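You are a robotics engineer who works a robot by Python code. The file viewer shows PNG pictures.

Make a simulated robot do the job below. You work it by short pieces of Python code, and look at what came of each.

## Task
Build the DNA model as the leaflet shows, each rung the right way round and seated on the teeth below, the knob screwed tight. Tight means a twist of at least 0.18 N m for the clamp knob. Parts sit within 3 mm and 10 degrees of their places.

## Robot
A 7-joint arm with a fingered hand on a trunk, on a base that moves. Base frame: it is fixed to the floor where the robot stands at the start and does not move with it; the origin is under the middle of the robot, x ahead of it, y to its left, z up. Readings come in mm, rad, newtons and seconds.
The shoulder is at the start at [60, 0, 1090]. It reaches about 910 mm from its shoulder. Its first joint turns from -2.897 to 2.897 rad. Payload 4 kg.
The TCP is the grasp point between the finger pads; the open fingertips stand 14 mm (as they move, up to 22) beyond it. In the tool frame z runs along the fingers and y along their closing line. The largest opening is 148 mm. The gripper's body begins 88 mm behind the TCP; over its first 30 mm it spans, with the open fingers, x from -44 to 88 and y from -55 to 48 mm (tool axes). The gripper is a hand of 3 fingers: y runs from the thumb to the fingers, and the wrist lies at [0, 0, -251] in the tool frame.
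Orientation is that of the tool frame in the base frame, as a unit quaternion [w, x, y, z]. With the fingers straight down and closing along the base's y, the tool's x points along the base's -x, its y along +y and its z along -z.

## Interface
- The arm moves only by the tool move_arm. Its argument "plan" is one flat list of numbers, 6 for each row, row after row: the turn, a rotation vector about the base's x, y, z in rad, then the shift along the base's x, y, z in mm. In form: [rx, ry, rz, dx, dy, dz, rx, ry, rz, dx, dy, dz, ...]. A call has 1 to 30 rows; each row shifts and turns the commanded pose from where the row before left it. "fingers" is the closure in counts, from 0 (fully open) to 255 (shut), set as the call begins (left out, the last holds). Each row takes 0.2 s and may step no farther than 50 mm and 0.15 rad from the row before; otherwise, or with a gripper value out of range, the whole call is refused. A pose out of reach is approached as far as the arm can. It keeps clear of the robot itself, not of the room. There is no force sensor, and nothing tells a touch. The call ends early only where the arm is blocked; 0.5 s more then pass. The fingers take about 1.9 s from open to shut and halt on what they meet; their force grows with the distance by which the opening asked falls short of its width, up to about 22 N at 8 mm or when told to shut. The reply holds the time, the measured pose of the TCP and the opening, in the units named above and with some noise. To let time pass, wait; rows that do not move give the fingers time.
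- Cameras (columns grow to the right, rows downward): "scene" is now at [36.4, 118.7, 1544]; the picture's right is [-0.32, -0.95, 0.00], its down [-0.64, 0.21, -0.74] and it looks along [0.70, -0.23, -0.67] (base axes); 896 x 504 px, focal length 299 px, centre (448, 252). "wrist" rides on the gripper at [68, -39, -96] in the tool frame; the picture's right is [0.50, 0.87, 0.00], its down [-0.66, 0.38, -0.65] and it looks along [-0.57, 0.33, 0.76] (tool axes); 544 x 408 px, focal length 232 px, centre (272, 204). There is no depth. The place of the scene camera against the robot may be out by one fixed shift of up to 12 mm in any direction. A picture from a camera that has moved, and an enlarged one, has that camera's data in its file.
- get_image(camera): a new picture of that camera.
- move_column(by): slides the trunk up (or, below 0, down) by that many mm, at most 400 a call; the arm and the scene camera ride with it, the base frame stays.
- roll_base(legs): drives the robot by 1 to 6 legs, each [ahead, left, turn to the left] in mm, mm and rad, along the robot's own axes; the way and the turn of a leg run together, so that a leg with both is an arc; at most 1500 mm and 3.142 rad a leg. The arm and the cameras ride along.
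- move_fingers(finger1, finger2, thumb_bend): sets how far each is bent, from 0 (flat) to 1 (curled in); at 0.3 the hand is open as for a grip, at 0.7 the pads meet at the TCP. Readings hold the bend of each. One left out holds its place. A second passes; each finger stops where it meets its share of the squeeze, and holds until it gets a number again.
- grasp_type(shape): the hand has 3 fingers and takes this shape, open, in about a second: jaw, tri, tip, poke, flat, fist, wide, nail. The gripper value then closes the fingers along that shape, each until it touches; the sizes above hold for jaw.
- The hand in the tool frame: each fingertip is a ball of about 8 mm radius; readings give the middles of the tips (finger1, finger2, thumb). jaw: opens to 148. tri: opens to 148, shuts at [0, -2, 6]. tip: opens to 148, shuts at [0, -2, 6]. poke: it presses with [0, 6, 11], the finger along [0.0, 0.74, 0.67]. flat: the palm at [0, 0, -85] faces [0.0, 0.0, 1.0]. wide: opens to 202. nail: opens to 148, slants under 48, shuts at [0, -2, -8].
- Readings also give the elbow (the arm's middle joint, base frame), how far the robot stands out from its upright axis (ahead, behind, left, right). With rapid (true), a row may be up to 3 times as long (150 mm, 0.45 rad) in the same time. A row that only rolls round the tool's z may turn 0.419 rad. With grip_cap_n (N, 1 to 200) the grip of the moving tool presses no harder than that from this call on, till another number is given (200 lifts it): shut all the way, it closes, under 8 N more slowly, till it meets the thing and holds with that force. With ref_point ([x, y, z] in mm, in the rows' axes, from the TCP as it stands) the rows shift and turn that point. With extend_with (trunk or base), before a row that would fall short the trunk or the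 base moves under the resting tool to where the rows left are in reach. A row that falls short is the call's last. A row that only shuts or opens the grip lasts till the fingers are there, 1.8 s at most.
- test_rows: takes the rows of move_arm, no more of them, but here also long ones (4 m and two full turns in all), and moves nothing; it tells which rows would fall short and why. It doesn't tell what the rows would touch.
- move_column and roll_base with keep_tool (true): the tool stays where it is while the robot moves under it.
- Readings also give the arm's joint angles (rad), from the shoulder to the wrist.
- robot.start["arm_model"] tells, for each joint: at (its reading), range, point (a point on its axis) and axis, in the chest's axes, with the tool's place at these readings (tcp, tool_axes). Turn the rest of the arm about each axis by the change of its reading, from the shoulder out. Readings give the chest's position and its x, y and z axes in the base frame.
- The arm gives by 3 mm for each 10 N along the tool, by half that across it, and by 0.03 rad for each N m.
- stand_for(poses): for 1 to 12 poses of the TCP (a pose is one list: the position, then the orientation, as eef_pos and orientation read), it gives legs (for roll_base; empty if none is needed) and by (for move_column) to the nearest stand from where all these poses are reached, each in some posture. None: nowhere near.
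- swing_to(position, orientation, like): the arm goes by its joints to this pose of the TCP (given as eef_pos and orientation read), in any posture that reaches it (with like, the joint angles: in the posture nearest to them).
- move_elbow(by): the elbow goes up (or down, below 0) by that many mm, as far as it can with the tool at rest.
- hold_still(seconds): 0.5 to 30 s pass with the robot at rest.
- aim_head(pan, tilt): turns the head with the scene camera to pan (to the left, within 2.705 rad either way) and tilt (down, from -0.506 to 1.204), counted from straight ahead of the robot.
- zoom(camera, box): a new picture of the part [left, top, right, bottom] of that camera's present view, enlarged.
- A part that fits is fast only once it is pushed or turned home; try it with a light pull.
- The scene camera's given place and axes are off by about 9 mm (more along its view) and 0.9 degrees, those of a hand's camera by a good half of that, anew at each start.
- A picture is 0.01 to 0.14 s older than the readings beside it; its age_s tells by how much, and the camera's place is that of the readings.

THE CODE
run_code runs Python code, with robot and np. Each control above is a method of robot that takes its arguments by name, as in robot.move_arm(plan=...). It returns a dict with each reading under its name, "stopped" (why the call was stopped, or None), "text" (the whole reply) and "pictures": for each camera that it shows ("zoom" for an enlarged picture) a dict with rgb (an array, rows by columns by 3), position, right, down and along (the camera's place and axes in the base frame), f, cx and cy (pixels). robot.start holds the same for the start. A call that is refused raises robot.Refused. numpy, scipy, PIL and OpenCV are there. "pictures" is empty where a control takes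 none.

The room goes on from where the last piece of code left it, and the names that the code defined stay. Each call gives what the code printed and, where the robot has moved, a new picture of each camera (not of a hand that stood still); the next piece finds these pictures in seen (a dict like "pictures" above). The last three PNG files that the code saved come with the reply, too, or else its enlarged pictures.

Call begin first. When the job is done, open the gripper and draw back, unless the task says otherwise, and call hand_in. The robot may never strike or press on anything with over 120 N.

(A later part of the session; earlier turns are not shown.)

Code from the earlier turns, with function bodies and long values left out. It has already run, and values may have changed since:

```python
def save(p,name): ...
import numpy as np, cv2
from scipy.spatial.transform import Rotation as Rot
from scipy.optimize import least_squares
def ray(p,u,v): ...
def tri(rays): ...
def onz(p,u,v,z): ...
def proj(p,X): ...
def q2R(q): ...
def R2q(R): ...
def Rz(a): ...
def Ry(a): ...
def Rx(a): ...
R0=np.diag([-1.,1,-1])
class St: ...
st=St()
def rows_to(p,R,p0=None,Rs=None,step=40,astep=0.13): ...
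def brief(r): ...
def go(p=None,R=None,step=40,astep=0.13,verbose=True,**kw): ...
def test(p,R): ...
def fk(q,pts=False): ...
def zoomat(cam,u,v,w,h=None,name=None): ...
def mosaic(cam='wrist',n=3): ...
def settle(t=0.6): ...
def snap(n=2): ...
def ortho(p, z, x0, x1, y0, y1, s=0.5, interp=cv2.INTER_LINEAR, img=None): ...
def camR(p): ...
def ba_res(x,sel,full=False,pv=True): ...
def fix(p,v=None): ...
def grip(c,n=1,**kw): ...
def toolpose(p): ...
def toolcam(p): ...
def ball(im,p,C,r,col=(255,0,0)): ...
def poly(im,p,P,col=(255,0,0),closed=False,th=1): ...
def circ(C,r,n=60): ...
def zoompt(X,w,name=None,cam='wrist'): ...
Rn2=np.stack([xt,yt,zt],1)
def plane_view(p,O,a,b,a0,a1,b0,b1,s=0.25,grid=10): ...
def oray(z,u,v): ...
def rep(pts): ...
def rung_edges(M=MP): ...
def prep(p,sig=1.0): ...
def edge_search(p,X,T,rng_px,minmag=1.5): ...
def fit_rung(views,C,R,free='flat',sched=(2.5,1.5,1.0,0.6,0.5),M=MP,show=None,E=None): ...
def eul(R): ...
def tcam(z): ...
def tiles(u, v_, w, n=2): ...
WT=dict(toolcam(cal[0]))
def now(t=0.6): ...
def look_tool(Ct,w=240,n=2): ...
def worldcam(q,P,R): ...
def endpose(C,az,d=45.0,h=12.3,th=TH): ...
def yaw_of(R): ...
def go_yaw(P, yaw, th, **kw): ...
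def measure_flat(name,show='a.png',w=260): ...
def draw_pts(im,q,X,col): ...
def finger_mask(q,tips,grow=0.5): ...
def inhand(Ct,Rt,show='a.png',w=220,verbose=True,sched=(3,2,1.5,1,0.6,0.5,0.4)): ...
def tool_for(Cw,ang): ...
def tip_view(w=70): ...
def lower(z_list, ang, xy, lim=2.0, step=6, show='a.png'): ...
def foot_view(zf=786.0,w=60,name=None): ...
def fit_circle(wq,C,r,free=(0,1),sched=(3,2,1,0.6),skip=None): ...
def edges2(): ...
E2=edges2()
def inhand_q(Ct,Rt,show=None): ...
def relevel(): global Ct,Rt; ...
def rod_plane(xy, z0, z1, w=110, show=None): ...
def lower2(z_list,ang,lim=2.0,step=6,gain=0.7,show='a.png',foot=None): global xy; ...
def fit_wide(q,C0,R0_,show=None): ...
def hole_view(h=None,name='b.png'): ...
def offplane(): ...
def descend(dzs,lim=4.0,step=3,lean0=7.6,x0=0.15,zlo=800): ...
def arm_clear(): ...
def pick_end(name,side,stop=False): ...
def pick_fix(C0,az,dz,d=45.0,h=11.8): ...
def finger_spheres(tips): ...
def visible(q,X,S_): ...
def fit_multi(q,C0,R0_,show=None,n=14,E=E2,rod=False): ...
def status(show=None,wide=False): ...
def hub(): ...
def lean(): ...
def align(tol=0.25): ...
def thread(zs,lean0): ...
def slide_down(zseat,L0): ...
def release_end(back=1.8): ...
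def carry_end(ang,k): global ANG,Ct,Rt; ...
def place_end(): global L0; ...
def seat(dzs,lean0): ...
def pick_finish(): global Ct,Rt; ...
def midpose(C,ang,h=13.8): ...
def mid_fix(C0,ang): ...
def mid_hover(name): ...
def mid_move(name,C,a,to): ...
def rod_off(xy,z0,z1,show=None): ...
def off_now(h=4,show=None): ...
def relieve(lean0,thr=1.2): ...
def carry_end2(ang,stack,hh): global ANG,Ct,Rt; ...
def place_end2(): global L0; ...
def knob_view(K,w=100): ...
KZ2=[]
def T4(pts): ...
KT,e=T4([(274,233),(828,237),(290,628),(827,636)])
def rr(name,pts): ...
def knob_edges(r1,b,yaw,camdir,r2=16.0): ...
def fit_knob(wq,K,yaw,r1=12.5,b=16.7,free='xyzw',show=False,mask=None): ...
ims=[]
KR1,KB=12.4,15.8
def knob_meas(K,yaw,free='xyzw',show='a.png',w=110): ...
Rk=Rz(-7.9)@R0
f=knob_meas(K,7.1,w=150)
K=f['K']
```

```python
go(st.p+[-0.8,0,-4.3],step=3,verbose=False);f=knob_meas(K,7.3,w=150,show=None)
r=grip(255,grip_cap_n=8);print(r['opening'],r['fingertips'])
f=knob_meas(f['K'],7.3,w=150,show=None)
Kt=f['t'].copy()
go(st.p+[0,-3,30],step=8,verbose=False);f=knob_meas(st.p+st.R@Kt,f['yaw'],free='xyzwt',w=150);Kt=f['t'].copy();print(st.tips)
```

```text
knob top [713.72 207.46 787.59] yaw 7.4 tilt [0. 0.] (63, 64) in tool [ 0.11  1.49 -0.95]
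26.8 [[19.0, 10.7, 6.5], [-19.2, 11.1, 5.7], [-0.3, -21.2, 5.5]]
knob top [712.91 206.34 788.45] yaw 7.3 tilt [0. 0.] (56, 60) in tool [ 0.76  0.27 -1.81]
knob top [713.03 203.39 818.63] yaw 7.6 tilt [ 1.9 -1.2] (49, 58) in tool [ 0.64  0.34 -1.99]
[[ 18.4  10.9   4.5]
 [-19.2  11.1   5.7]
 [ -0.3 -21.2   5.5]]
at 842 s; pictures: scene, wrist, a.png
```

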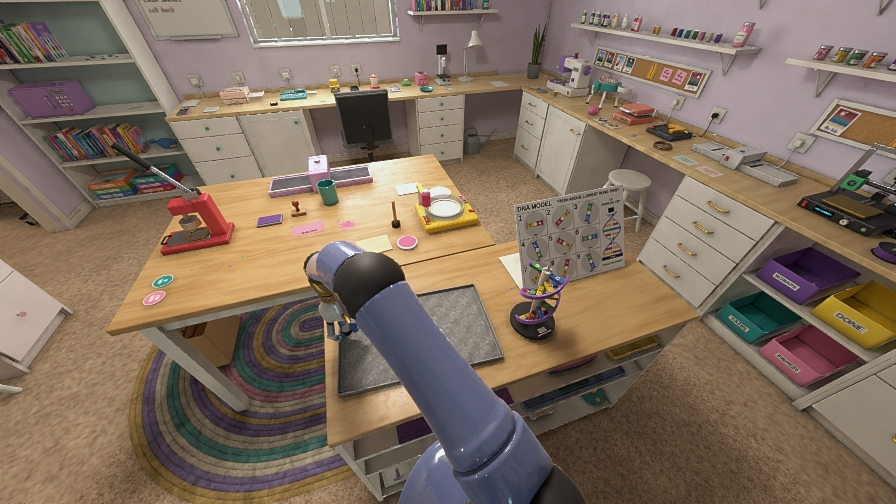

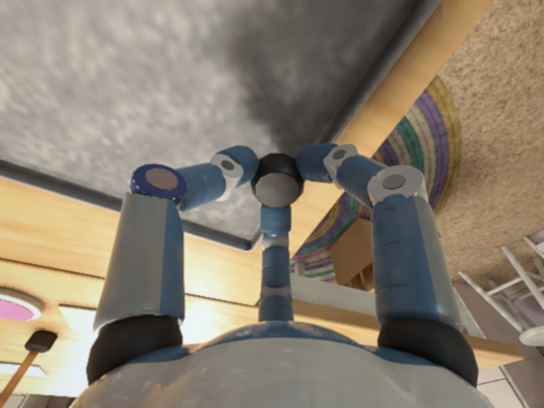

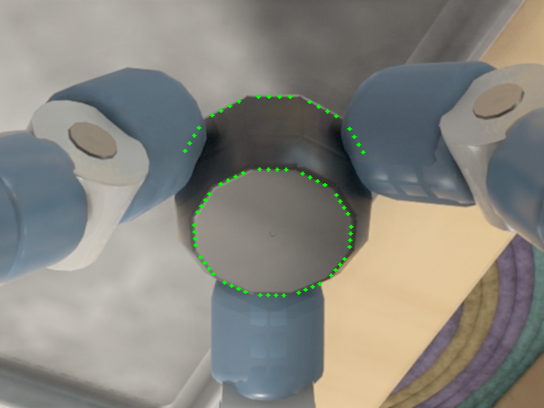

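```python
go([560,60,1000],Rz(-30)@R0,verbose=False);go([520,20,1100],verbose=False)
r=robot.move_elbow(by=150);st.last=r
Pn=np.array([450,190,1230.])
cam=np.array(seen['scene']['position']);d=cam-Pn;d/=np.linalg.norm(d)
ax=np.cross(Rn2[:,2],d);ax/=np.linalg.norm(ax);Rn3=Rot.from_rotvec(ax*np.radians(28)).as_matrix()@Rn2
print(np.degrees(np.arccos(Rn3[:,2]@d)),Pn-251*Rn3[:,2]);t=test(Pn,Rn3);print(t)
if t.startswith('every'):
    go(Pn,Rn3);settle();z=zoompt(Pn+Rn3[:,2]*10,60,cam='scene');save({'rgb':np.clip((z['rgb']/255.)**0.55*255,0,255).astype(np.uint8)},'a.png');ZK=z
```

```text
72.85639886557821 [ 536.172  -26.41  1136.501]
every row is in reach
fingertips at the last pose, as now bent (base frame): [[449.0, 186.0, 1247.0], [470.0, 205.0, 1222.0], [435.0, 195.0, 1215.0]]
err [ 1.7  0.7 -3.6] ang [ 0.213 -0.054 -0.316] j [0.18, 0.379, 0.215, 2.222, 1.445, 2.012, -1.73] open 27.7 chest z 1089.2
at 850 s; pictures: scene, wrist, a.png
```

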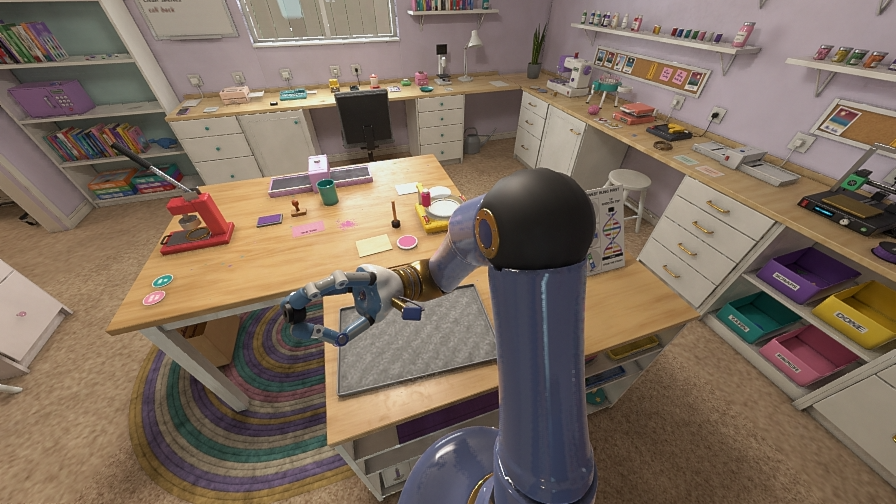

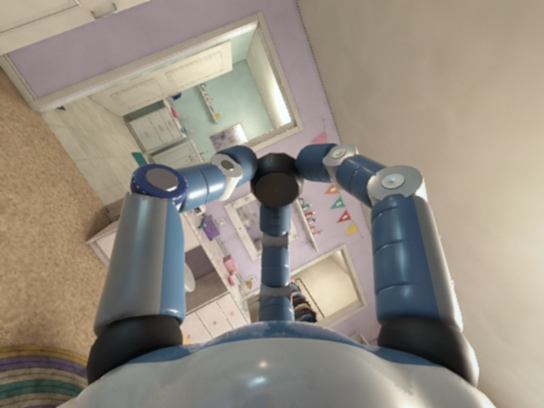

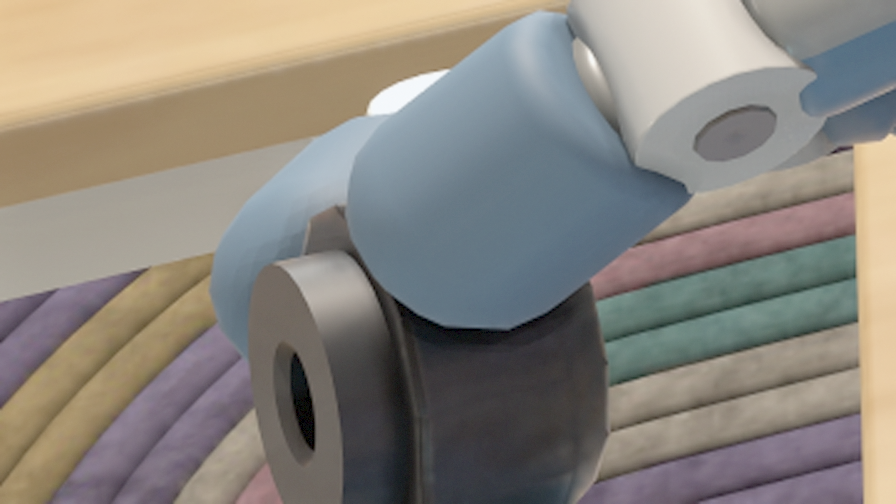

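```python
go([520,20,1120],Rz(-20)@R0,verbose=False)
r=robot.move_elbow(by=100);st.last=r
TIP=np.array([597.0,-337.5,1008.5]);KH=22.0
Rk=Rz(0)@R0
go([580,-150,1075],Rk,verbose=False)
go(TIP+[0,0,20+32],Rk,step=30);print(st.last['elbow'])
KY=lambda: (st.kyaw+yaw_of(st.R))%30
st.kyaw=7.4+7.9
f=knob_meas(st.p+st.R@Kt,KY(),w=150,show=None);Kt=f['t'].copy()
def top_meas(show=None,w=230):
    q=look_tool(st.R.T@(st.top+[0,0,11]-st.p),w);q.pop('mask');wq=worldcam(q,st.p.copy(),st.R.copy())
    S_=finger_spheres(st.tips)+[0,0,0,1.0];kk=np.array([np.r_[st.Kt+[0,0,h],r_] for h,r_ in ((4,14),(10,16.5),(15,16),(19,13))]);S_=np.r_[S_,kk]
    X=(st.top+E2[0]@Rz(st.topang).T-st.p)@st.R;v=visible(WT,X,S_);E=(E2[0][v],E2[1][v],E2[2][v]);best=None
    for dp,da in [((0,0,0),0),((0,0,1.5),0),((0,0,-1.5),0),((1,0,0),0),((-1,0,0),0),((0,1,0),0),((0,-1,0),0),((0,0,0),2),((0,0,0),-2)]:
        C,Rr,ql=fit_rung([wq],st.top+dp,Rz(st.topang+da),'flatz',sched=(2,1.2,0.7,0.4,0.35),E=E)
        if best is None or ql[0]>best[2][0]: best=(C,Rr,ql)
    C,Rr,ql=fit_rung([wq],best[0],best[1],'flatz',sched=(0.35,),E=E,show=show)
    print('top rung',C.round(2),'ang %.2f'%eul(Rr)[0],ql);return C,eul(Rr)[0],ql
st.top=np.array([597.2,-337.3,967.6]);st.topang=24.0;st.Kt=Kt
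top_meas('a.png')
z=tip_view(60)[0];im=z['rgb'].copy();draw_pts(im,z,[TIP],(255,0,0));save({'rgb':im},'b.png');TZ=z
```

```text
err [ 3.6  0.4 -6.6] ang [ 0.344 -0.229  0.   ] j [0.592, 0.527, -0.068, 1.337, 0.044, 1.281, -2.234] open 27.0 chest z 1091.0
[345.7, -142.7, 1362.4]
knob top [ 596.86 -336.87 1060.83] yaw 15.5 tilt [0. 0.] (57, 60) in tool [ 0.14  0.63 -0.33]
top rung [ 595.53 -337.41  969.9 ] ang 23.95 (79, 81, 0.057)
at 858 s; pictures: scene, wrist, a.png, b.png
```

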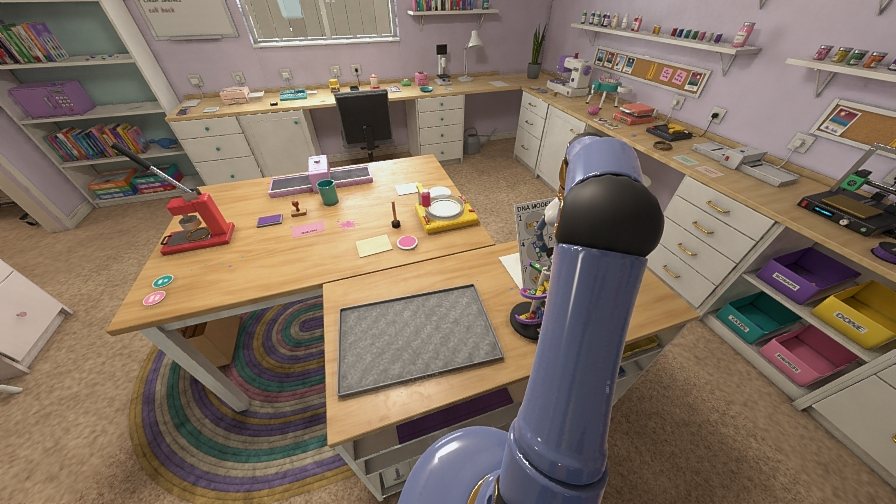

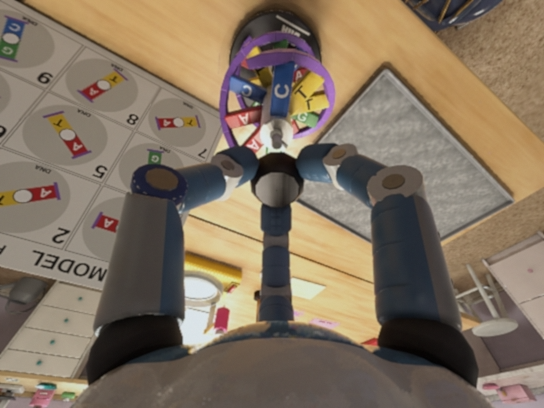

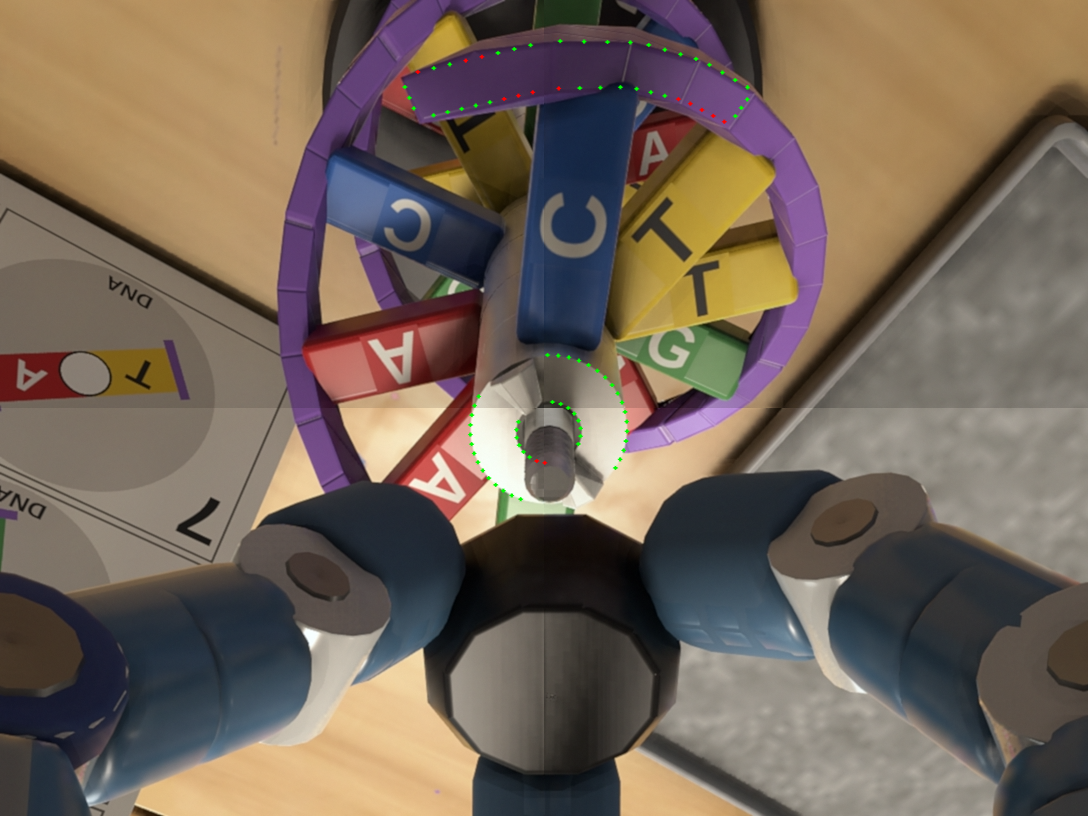

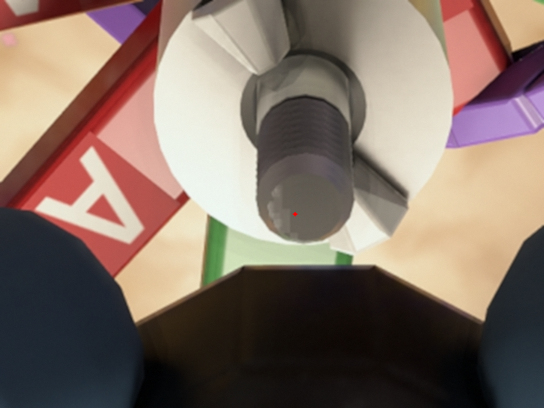

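```python
TIP=onz(TZ,305,208,969.9+40.8);print(TIP)
st.top=np.array([595.5,-337.4,969.9]);Kt=np.array([0.3,0.5,-1.0]);st.Kt=Kt
def knob_to(xy,zbot,**kw):
    go(np.r_[xy,zbot+KH]-st.R@st.Kt,verbose=False,**kw)
knob_to(TIP[:2],TIP[2]+14,step=8);now();C,a,ql=top_meas();st.top=C
knob_to(C[:2],C[2]+40.8+3,step=5);now();C,a,ql=top_meas('a.png');st.top=C
f=knob_meas(st.p+st.R@Kt,KY(),w=150,show='b.png');print('offset knob - rung',(st.p+st.R@Kt-C).round(2))
```

```text
[ 595.167 -337.683 1010.7  ]
top rung [ 595.46 -337.55  969.35] ang 23.86 (65, 71, 0.077)
top rung [ 596.23 -337.2   968.36] ang 23.92 (63, 68, 0.096)
knob top [ 595.96 -337.35 1034.32] yaw 14.1 tilt [0. 0.] (56, 60) in tool [-0.2   0.7  -0.17]
offset knob - rung [-0.77 -0.35 66.79]
at 862 s; pictures: scene, wrist, a.png, b.png
```

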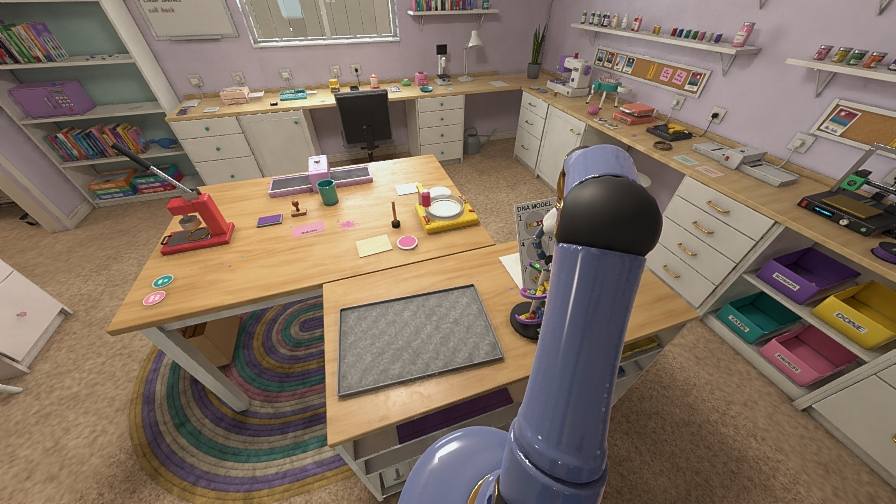

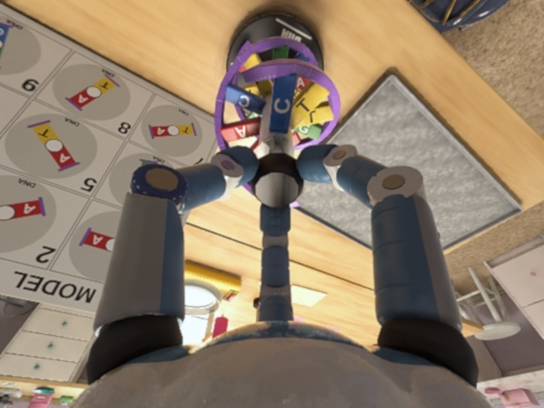

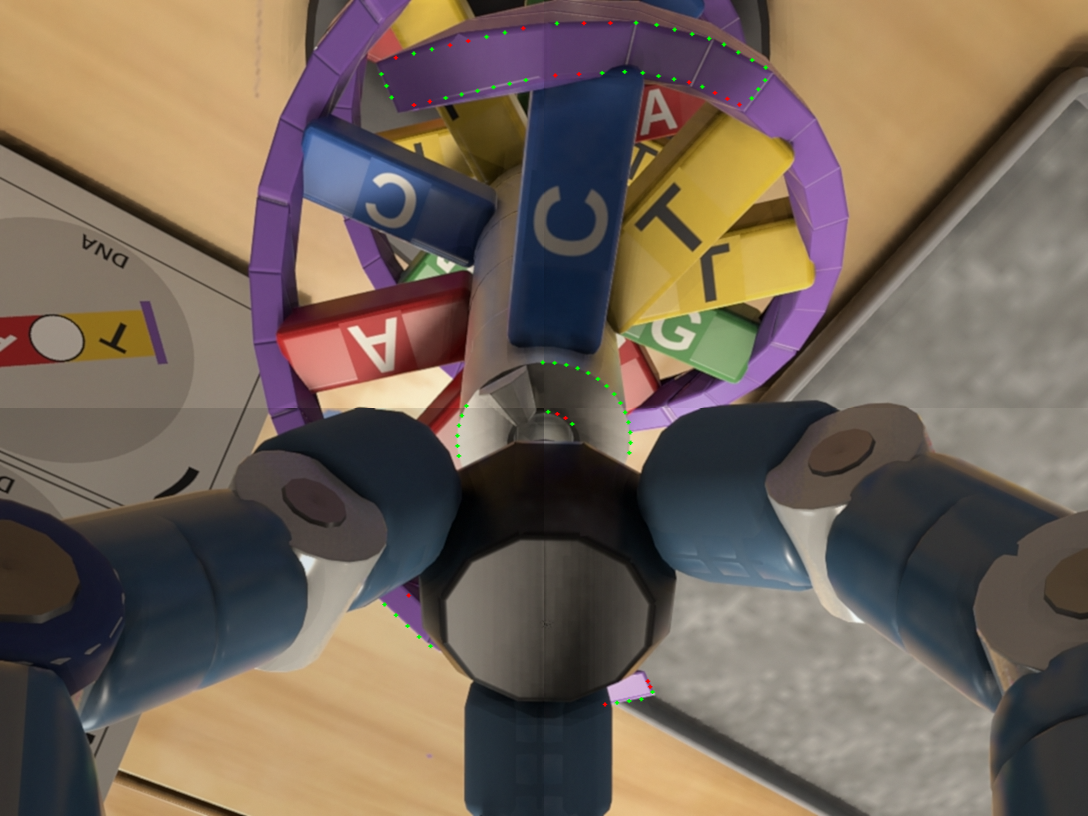

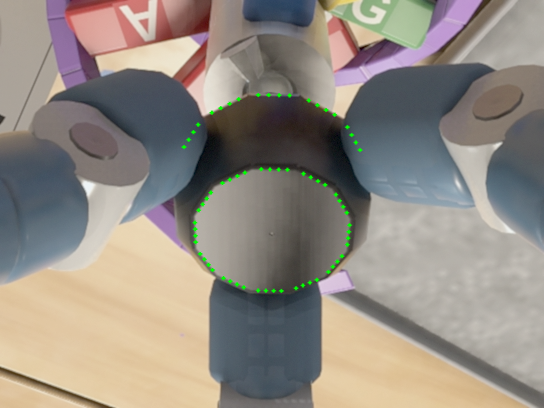

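```python
import io,contextlib
def gap(show=True,held=True):
    with contextlib.redirect_stdout(io.StringIO()):
        f=knob_meas(st.p+st.R@st.Kt,KY(),w=150,show='b.png' if show else None)
        st.Kt=f['t'].copy();st.kyaw=f['yaw']-yaw_of(st.R)
        C,a,ql=top_meas('a.png' if show else None)
    if ql[0]>35: st.top=C;st.topang=a
    st.gap=f['K'][2]-C[2]
    print('cmd z %.1f yaw %.1f'%(st.p[2],yaw_of(st.R)),'gap %.2f'%st.gap,'knob-rung xy',(f['K']-C)[:2].round(2),'rung',C.round(2),'ang %.2f'%a,'knob in tool',f['t'].round(2),'kyaw %.1f'%(st.kyaw%30),f['q'],ql)
    return st.gap
for i in range(5):
    go(st.p+[0,0,-1.6 if i else -2.5],step=2,verbose=False);gap()
```

```text
cmd z 1031.7 yaw 0.0 gap 64.16 knob-rung xy [-0.01  0.48] rung [ 595.87 -338.02  967.62] ang 24.01 knob in tool [-0.1   0.51 -0.12] kyaw 15.2 (53, 60) (67, 72, 0.097)
cmd z 1030.1 yaw 0.0 gap 61.98 knob-rung xy [0.02 0.43] rung [ 595.81 -337.96  968.26] ang 24.04 knob in tool [-0.07  0.51 -0.18] kyaw 15.0 (53, 61) (67, 74, 0.111)
cmd z 1028.5 yaw 0.0 gap 61.48 knob-rung xy [-0.59  0.23] rung [ 595.7  -338.    968.02] ang 24.00 knob in tool [ 0.64  0.28 -1.05] kyaw 15.4 (51, 60) (66, 74, 0.097)
cmd z 1026.9 yaw 0.0 gap 59.63 knob-rung xy [-0.72 -0.47] rung [ 595.75 -337.34  968.41] ang 24.04 knob in tool [ 0.73  0.24 -1.18] kyaw 15.1 (53, 60) (68, 75, 0.108)
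cmd z 1025.3 yaw 0.0 gap 58.43 knob-rung xy [-0.67 -0.5 ] rung [ 595.7  -337.31  968.  ] ang 24.02 knob in tool [ 0.73  0.24 -1.18] kyaw 14.8 (51, 59) (64, 71, 0.102)
at 867 s; pictures: scene, wrist, b.png, a.png
```

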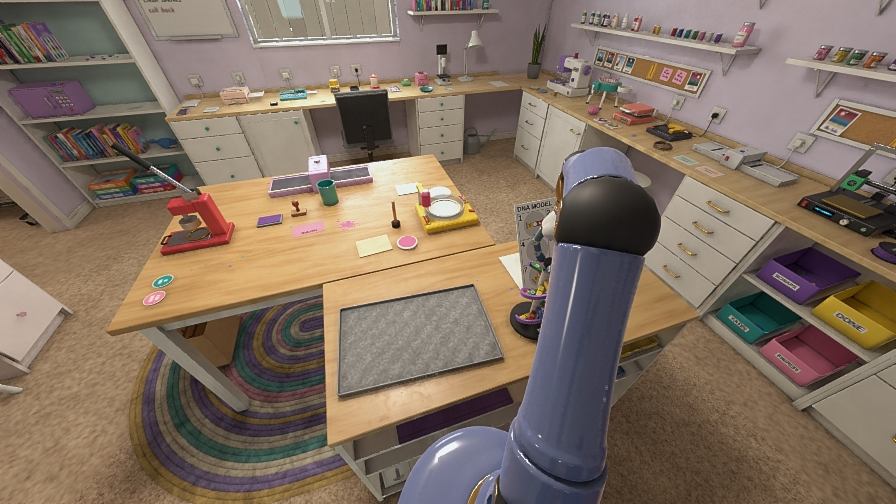

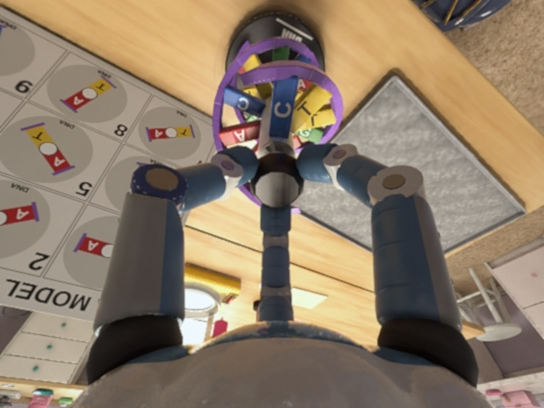

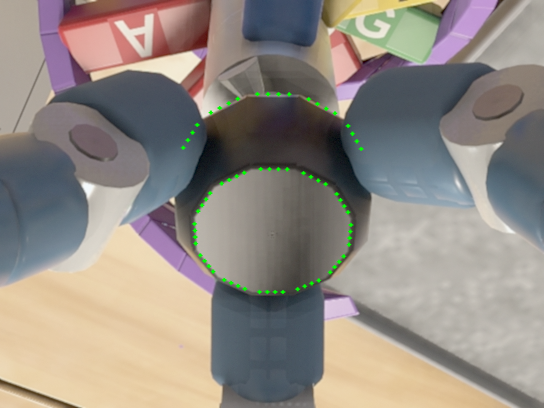

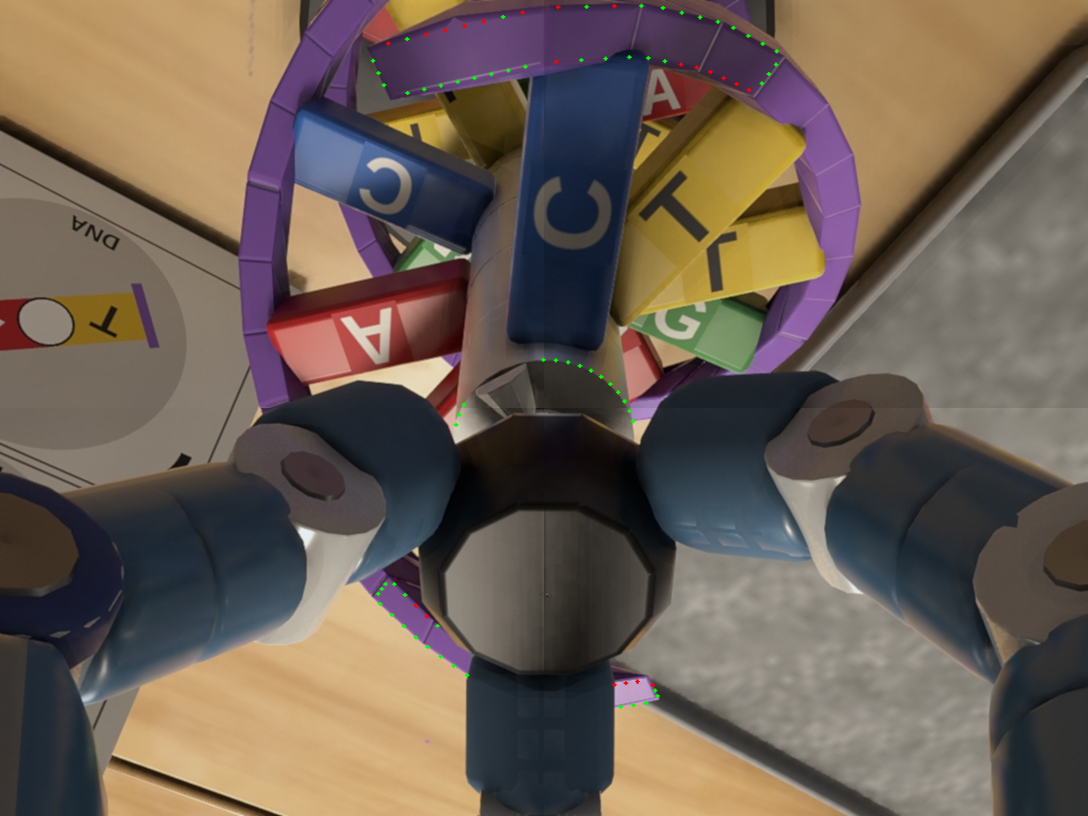

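```python
for i in range(4):
    g0=st.gap;z0=st.top[2];go(st.p+[0,0,-1.3],step=2,verbose=False);gap()
    if st.top[2]<966.5: break
```

```text
cmd z 1024.0 yaw 0.0 gap 57.26 knob-rung xy [-0.12  0.14] rung [ 596.27 -337.07  966.71] ang 23.84 knob in tool [-0.39  1.12 -0.01] kyaw 14.9 (56, 60) (70, 74, 0.105)
cmd z 1022.7 yaw 0.0 gap 54.89 knob-rung xy [0.05 1.03] rung [ 596.35 -337.72  967.68] ang 23.99 knob in tool [-0.64  1.36  0.08] kyaw 14.8 (51, 58) (65, 72, 0.097)
cmd z 1021.4 yaw 0.0 gap 53.51 knob-rung xy [0.01 0.85] rung [ 596.18 -337.67  967.71] ang 23.97 knob in tool [-0.43  1.24  0.13] kyaw 15.0 (57, 60) (63, 71, 0.096)
cmd z 1020.1 yaw 0.0 gap 52.79 knob-rung xy [-0.8  -0.37] rung [ 596.52 -336.81  967.55] ang 23.83 knob in tool [ 0.03  0.86 -0.29] kyaw 15.5 (45, 60) (63, 69, 0.101)
at 871 s; pictures: scene, wrist, b.png, a.png
```

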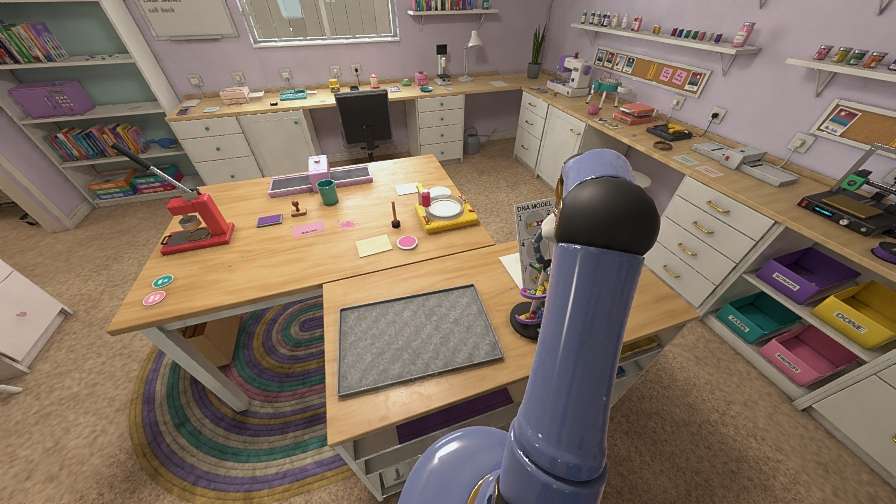

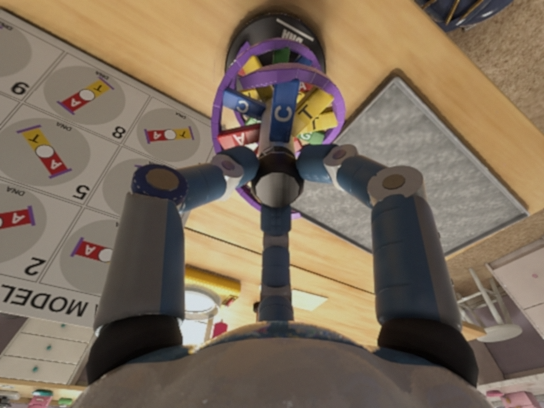

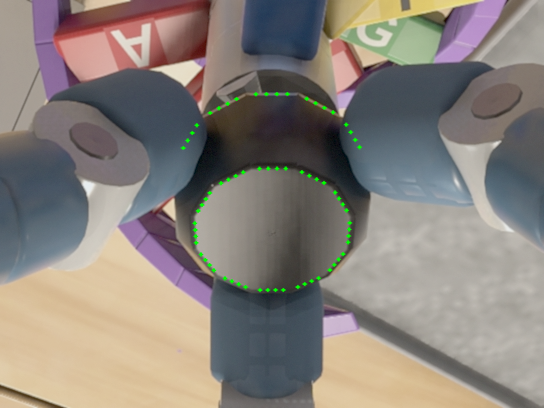

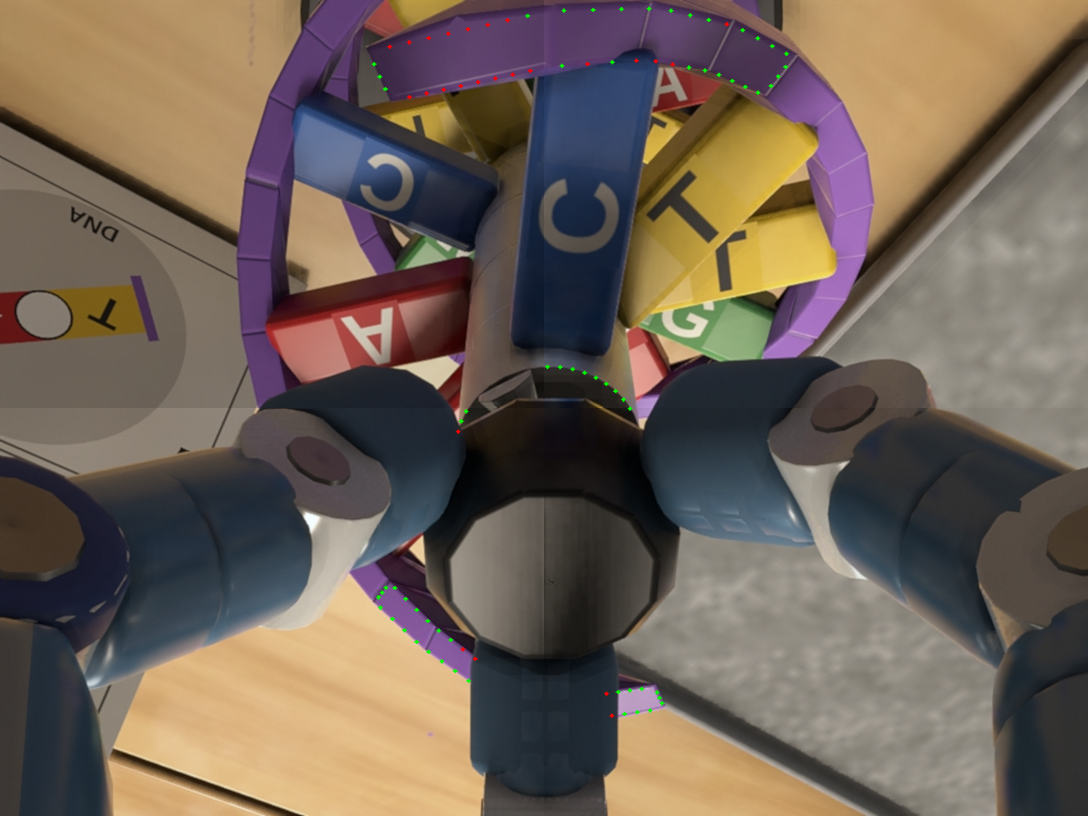

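```python
for i in range(5):
    go(st.p+[0,0,-1.0],step=2,verbose=False);gap()
    if st.top[2]<966.3 or st.Kt[2]<-2: break
```

```text
cmd z 1019.1 yaw 0.0 gap 52.70 knob-rung xy [-0.71 -0.6 ] rung [ 596.4  -336.51  966.7 ] ang 23.60 knob in tool [ 0.06  0.95 -0.35] kyaw 15.1 (46, 61) (67, 71, 0.09)
cmd z 1018.1 yaw 0.0 gap 52.65 knob-rung xy [-0.68 -0.32] rung [ 596.45 -336.7   966.3 ] ang 23.82 knob in tool [-0.01  1.03 -0.9 ] kyaw 15.2 (45, 60) (62, 70, 0.103)
cmd z 1017.1 yaw 0.0 gap 52.68 knob-rung xy [-0.65 -0.55] rung [ 596.43 -336.56  965.54] ang 23.57 knob in tool [-0.02  0.94 -1.17] kyaw 15.2 (45, 59) (64, 71, 0.068)
at 874 s; pictures: scene, wrist, b.png, a.png
```

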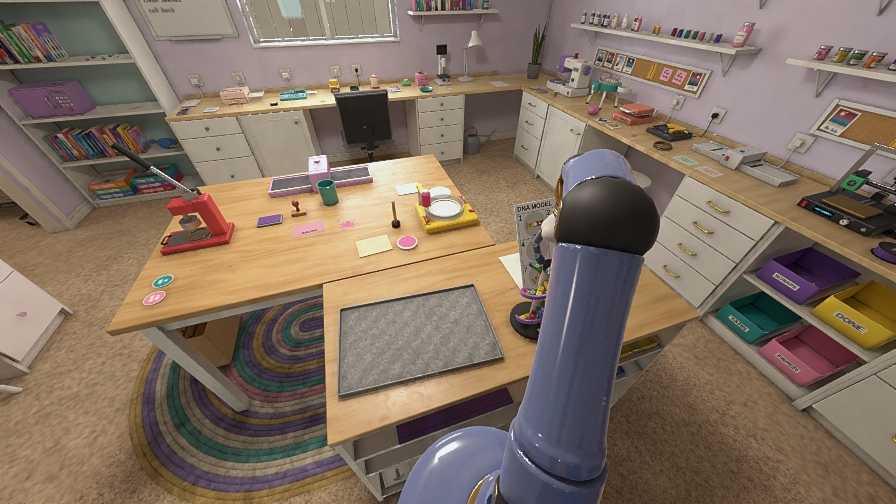

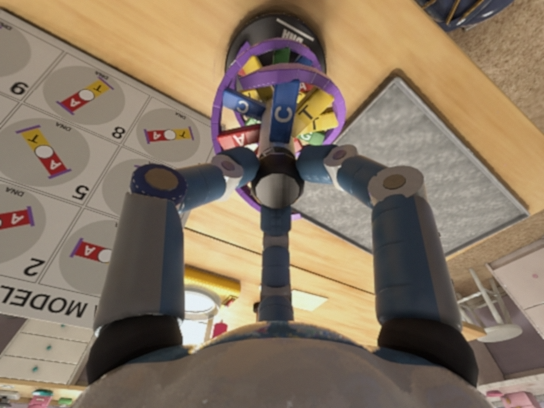

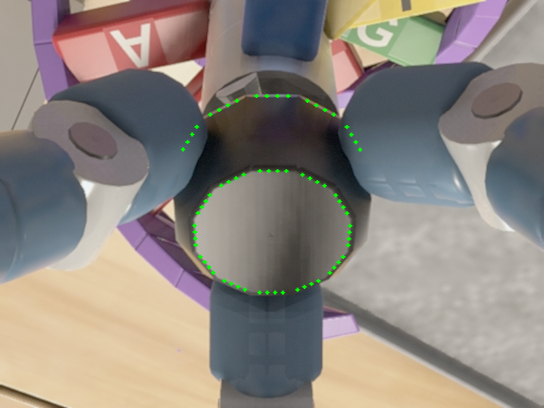

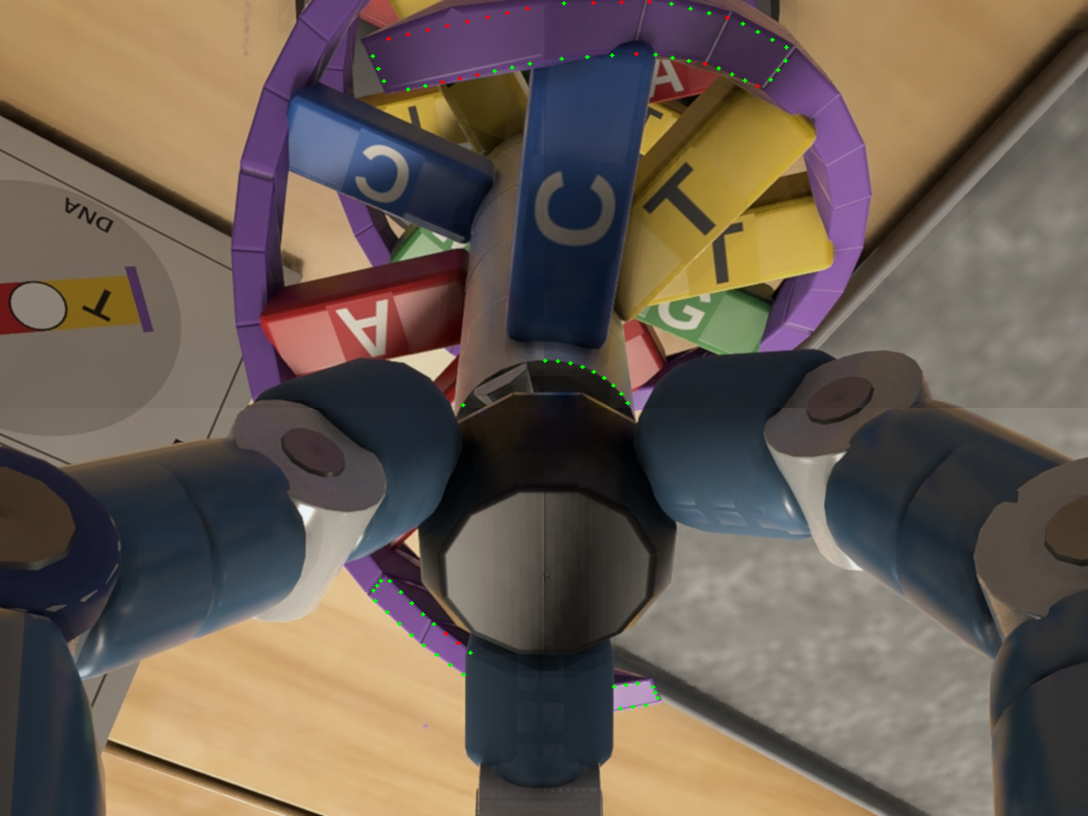

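```python
import inspect
print(st.p, yaw_of(st.R), st.Kt, st.kyaw)
print({k:v for k,v in st.last.items() if k not in('pictures','text')})
gap()
```

```text
[ 595.757 -338.05  1017.051] 0.0 [-0.024  0.94  -1.17 ] 15.188150896199957
{'stopped': None, 't': 874.0, 'eef_pos': [599.5, -338.3, 1013.1], 'orientation': [0.003, 0.0, 1.0, 0.001], 'opening': 28.3, 'shape': 'jaw', 'bend': [0.63, 0.63, 0.63], 'fingertips': [[18.0, 10.2, 5.2], [-18.4, 11.2, 5.8], [0.0, -19.8, 4.3]], 'joint angles': [0.595, 0.553, -0.063, 1.422, 0.044, 1.166, -2.238], 'elbow': [351.9, -145.8, 1358.6], 'trunk travel left (down, up)': [-525.0, 65.0], 'robot x, y, heading': [121.7, -30.7, -0.004], 'stands out': [537.0, 323.0, 316.0, 373.0], 'chest position': [120.3, -30.3, 1091.1], 'chest axes': [[1.0, 0.0, 0.0001], [0.0, 1.0, -0.0001], [-0.0001, 0.0001, 1.0]], 'head pan, tilt': [-0.323, 0.74]}
cmd z 1017.1 yaw 0.0 gap 52.72 knob-rung xy [-0.75 -0.38] rung [ 596.42 -336.78  965.66] ang 23.81 knob in tool [ 0.09  0.89 -1.33] kyaw 14.9 (46, 59) (63, 69, 0.085)
at 875 s; pictures: scene, wrist, b.png, a.png
```

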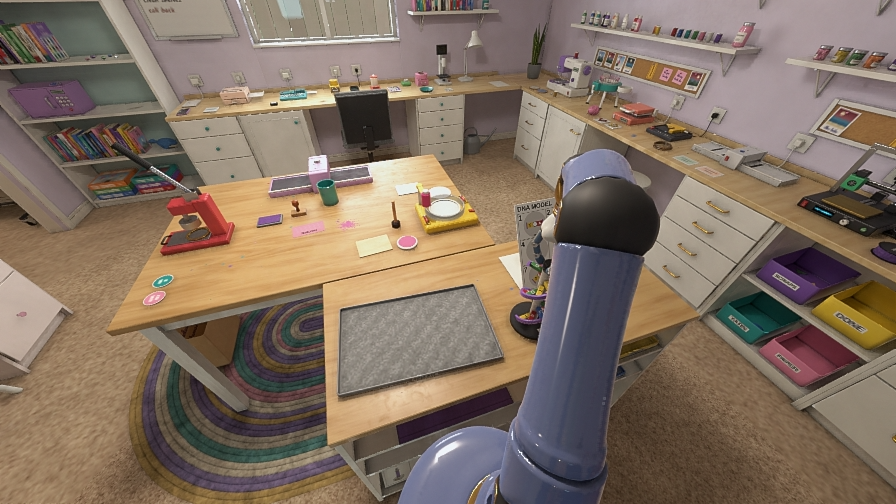

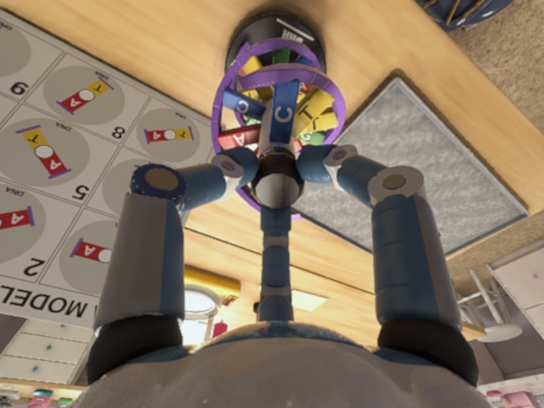

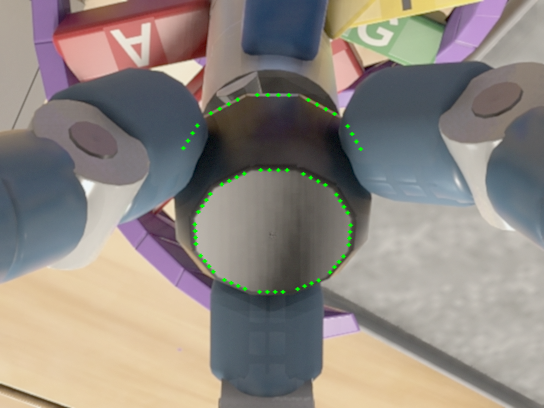

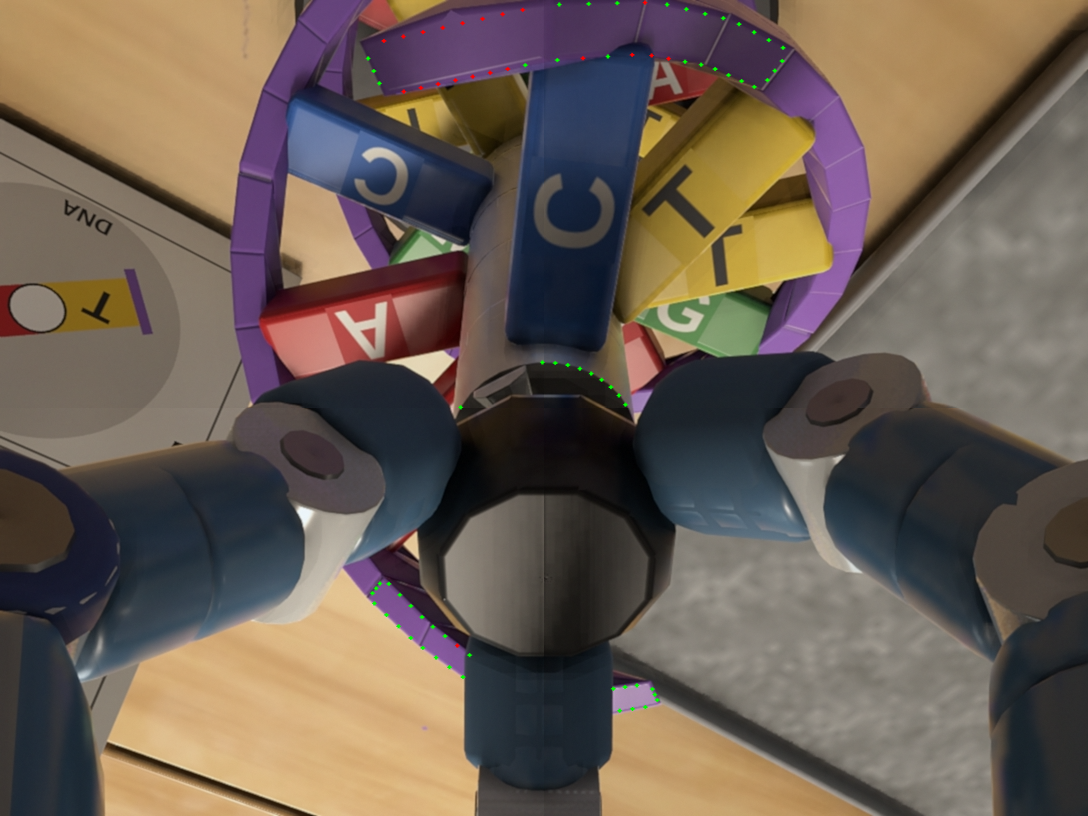

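```python
KC=(st.p+st.R@np.r_[st.Kt[:2],0])[:2].copy(); print(KC)
def turn(dy,dz=0,astep=0.13,**kw):
    y=yaw_of(st.R)+dy; R=Rz(y)@R0
    p=np.r_[KC,st.p[2]+dz]-R@np.r_[st.Kt[:2],0]
    return go(p,R,astep=astep,**kw)
for i in range(2):
    turn(-30); gap()
```

```text
[ 595.669 -337.164]
err [ 3.998 -0.225 -4.251] ang [-0.059 -0.221  0.204] j [0.525, 0.555, -0.166, 1.428, 0.098, 1.164, -1.752] open 28.3 chest z 1091.1
cmd z 1017.1 yaw -30.0 gap 53.49 knob-rung xy [-1.54 -0.18] rung [ 596.47 -336.85  965.85] ang 23.71 knob in tool [ 0.8   0.63 -2.28] kyaw 15.9 (51, 60) (62, 64, 0.064)
err [ 3.479  0.27  -4.051] ang [-0.073 -0.355  0.254] j [0.457, 0.559, -0.267, 1.433, 0.157, 1.164, -1.272] open 28.2 chest z 1091.0
cmd z 1017.1 yaw -60.0 gap 54.00 knob-rung xy [-1.26  0.89] rung [ 596.07 -337.45  966.62] ang 23.89 knob in tool [ 1.76  0.19 -3.58] kyaw 15.7 (44, 57) (59, 68, 0.093)
at 878 s; pictures: scene, wrist, b.png, a.png
```

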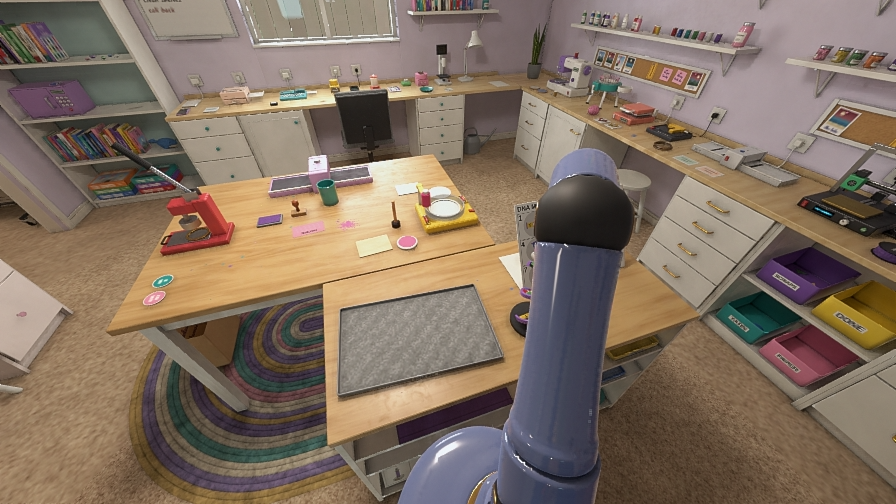

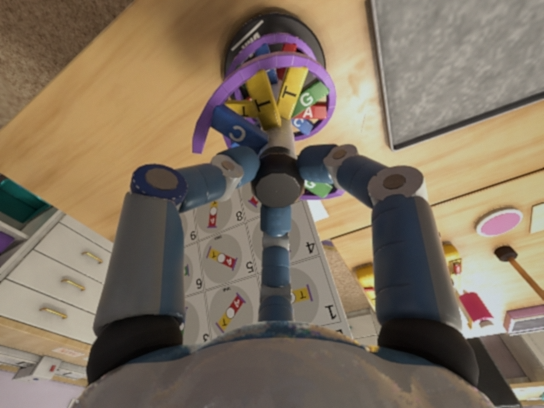

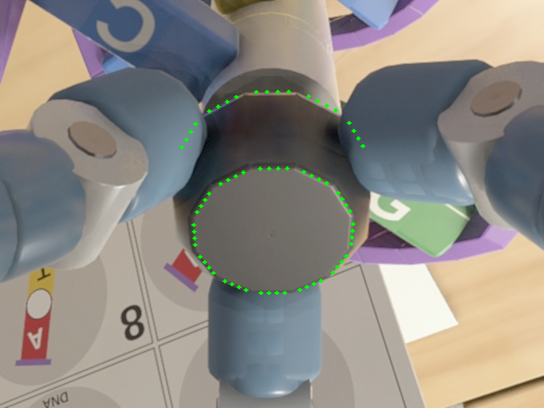

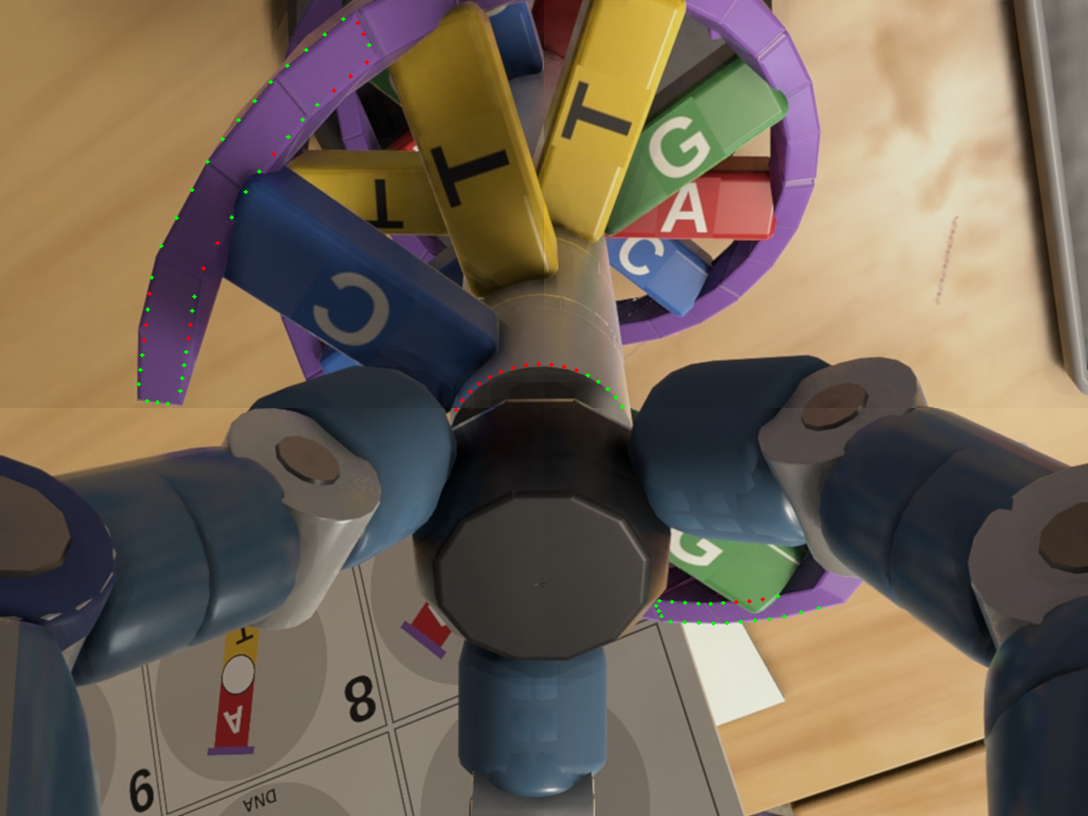

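```python
def gap2(show=True):
    with contextlib.redirect_stdout(io.StringIO()):
        f=knob_meas(st.p+st.R@KT0,KY(),w=150,show='b.png' if show else None)
        st.kyaw=f['yaw']-yaw_of(st.R)
        C,a,ql=top_meas('a.png' if show else None)
    if ql[0]>35: st.top=C;st.topang=a
    cam=f['wq']['position'];d=f['K']-cam;u=d[:2]/np.linalg.norm(d[:2])
    s=((C[:2]-cam[:2])@u)/np.linalg.norm(d[:2]);Kc=cam+s*d
    st.gap=Kc[2]-C[2]
    print('cmd z %.1f yaw %.1f'%(st.p[2],yaw_of(st.R)),'gap_c %.2f'%st.gap,'side',(Kc-C)[:2].round(2),'rung',C.round(2),'ang %.2f'%a,'knob in tool',(st.R.T@(Kc-st.p)).round(2),'kyaw %.1f'%(st.kyaw%30),f['q'],ql)
    return st.gap,a
KT0=np.array([0.09,0.89,-1.33]);st.Kt=KT0.copy()
gap2(False)
for i in range(4):
    turn(-30,-0.1); g,a=gap2()
    if abs(a-23.8)>2 or abs(st.kyaw%30-15.5)>4: break
```

```text
cmd z 1017.1 yaw -60.0 gap_c 51.82 side [-0.07 -0.12] rung [ 596.06 -337.46  966.6 ] ang 23.89 knob in tool [ 0.27  0.7  -1.37] kyaw 15.9 (50, 60) (62, 72, 0.081)
err [ 3.321  0.254 -3.551] ang [ 0.    -0.162  0.162] j [0.387, 0.571, -0.37, 1.431, 0.215, 1.176, -0.789] open 27.4 chest z 1091.0
cmd z 1017.0 yaw -90.0 gap_c 51.50 side [-0.35 -0.21] rung [ 596.01 -336.78  967.08] ang 23.68 knob in tool [ 0.26  0.89 -1.64] kyaw 15.6 (41, 56) (40, 43, 0.035)
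err [ 3.846 -0.103 -2.651] ang [-0.183 -0.37  -0.254] j [0.318, 0.585, -0.475, 1.438, 0.278, 1.178, -0.3] open 28.1 chest z 1091.1
cmd z 1016.9 yaw -120.0 gap_c 51.45 side [-0.1 -0. ] rung [ 596.05 -337.04  967.7 ] ang 24.06 knob in tool [ 0.33  1.07 -2.3 ] kyaw 15.4 (46, 60) (48, 61, 0.055)
err [ 2.954 -1.762 -3.151] ang [-0.384 -0.34  -0.204] j [0.25, 0.607, -0.579, 1.435, 0.34, 1.196, 0.182] open 27.1 chest z 1091.0
cmd z 1016.8 yaw -150.0 gap_c 51.09 side [ 0.2  -0.11] rung [ 596.1  -336.88  966.75] ang 24.17 knob in tool [ 0.73  1.05 -1.09] kyaw 17.6 (36, 57) (59, 63, 0.081)
err [ 4.121  0.174 -3.851] ang [-0.458 -0.    -0.115] j [0.187, 0.637, -0.684, 1.433, 0.408, 1.213, 0.658] open 27.7 chest z 1091.1
cmd z 1016.7 yaw -180.0 gap_c 51.99 side [ 0.07 -0.11] rung [ 596.3  -336.92  967.52] ang 24.08 knob in tool [ 0.79  0.76 -2.86] kyaw 16.3 (40, 55) (64, 73, 0.08)
at 886 s; pictures: scene, wrist, b.png, a.png
```

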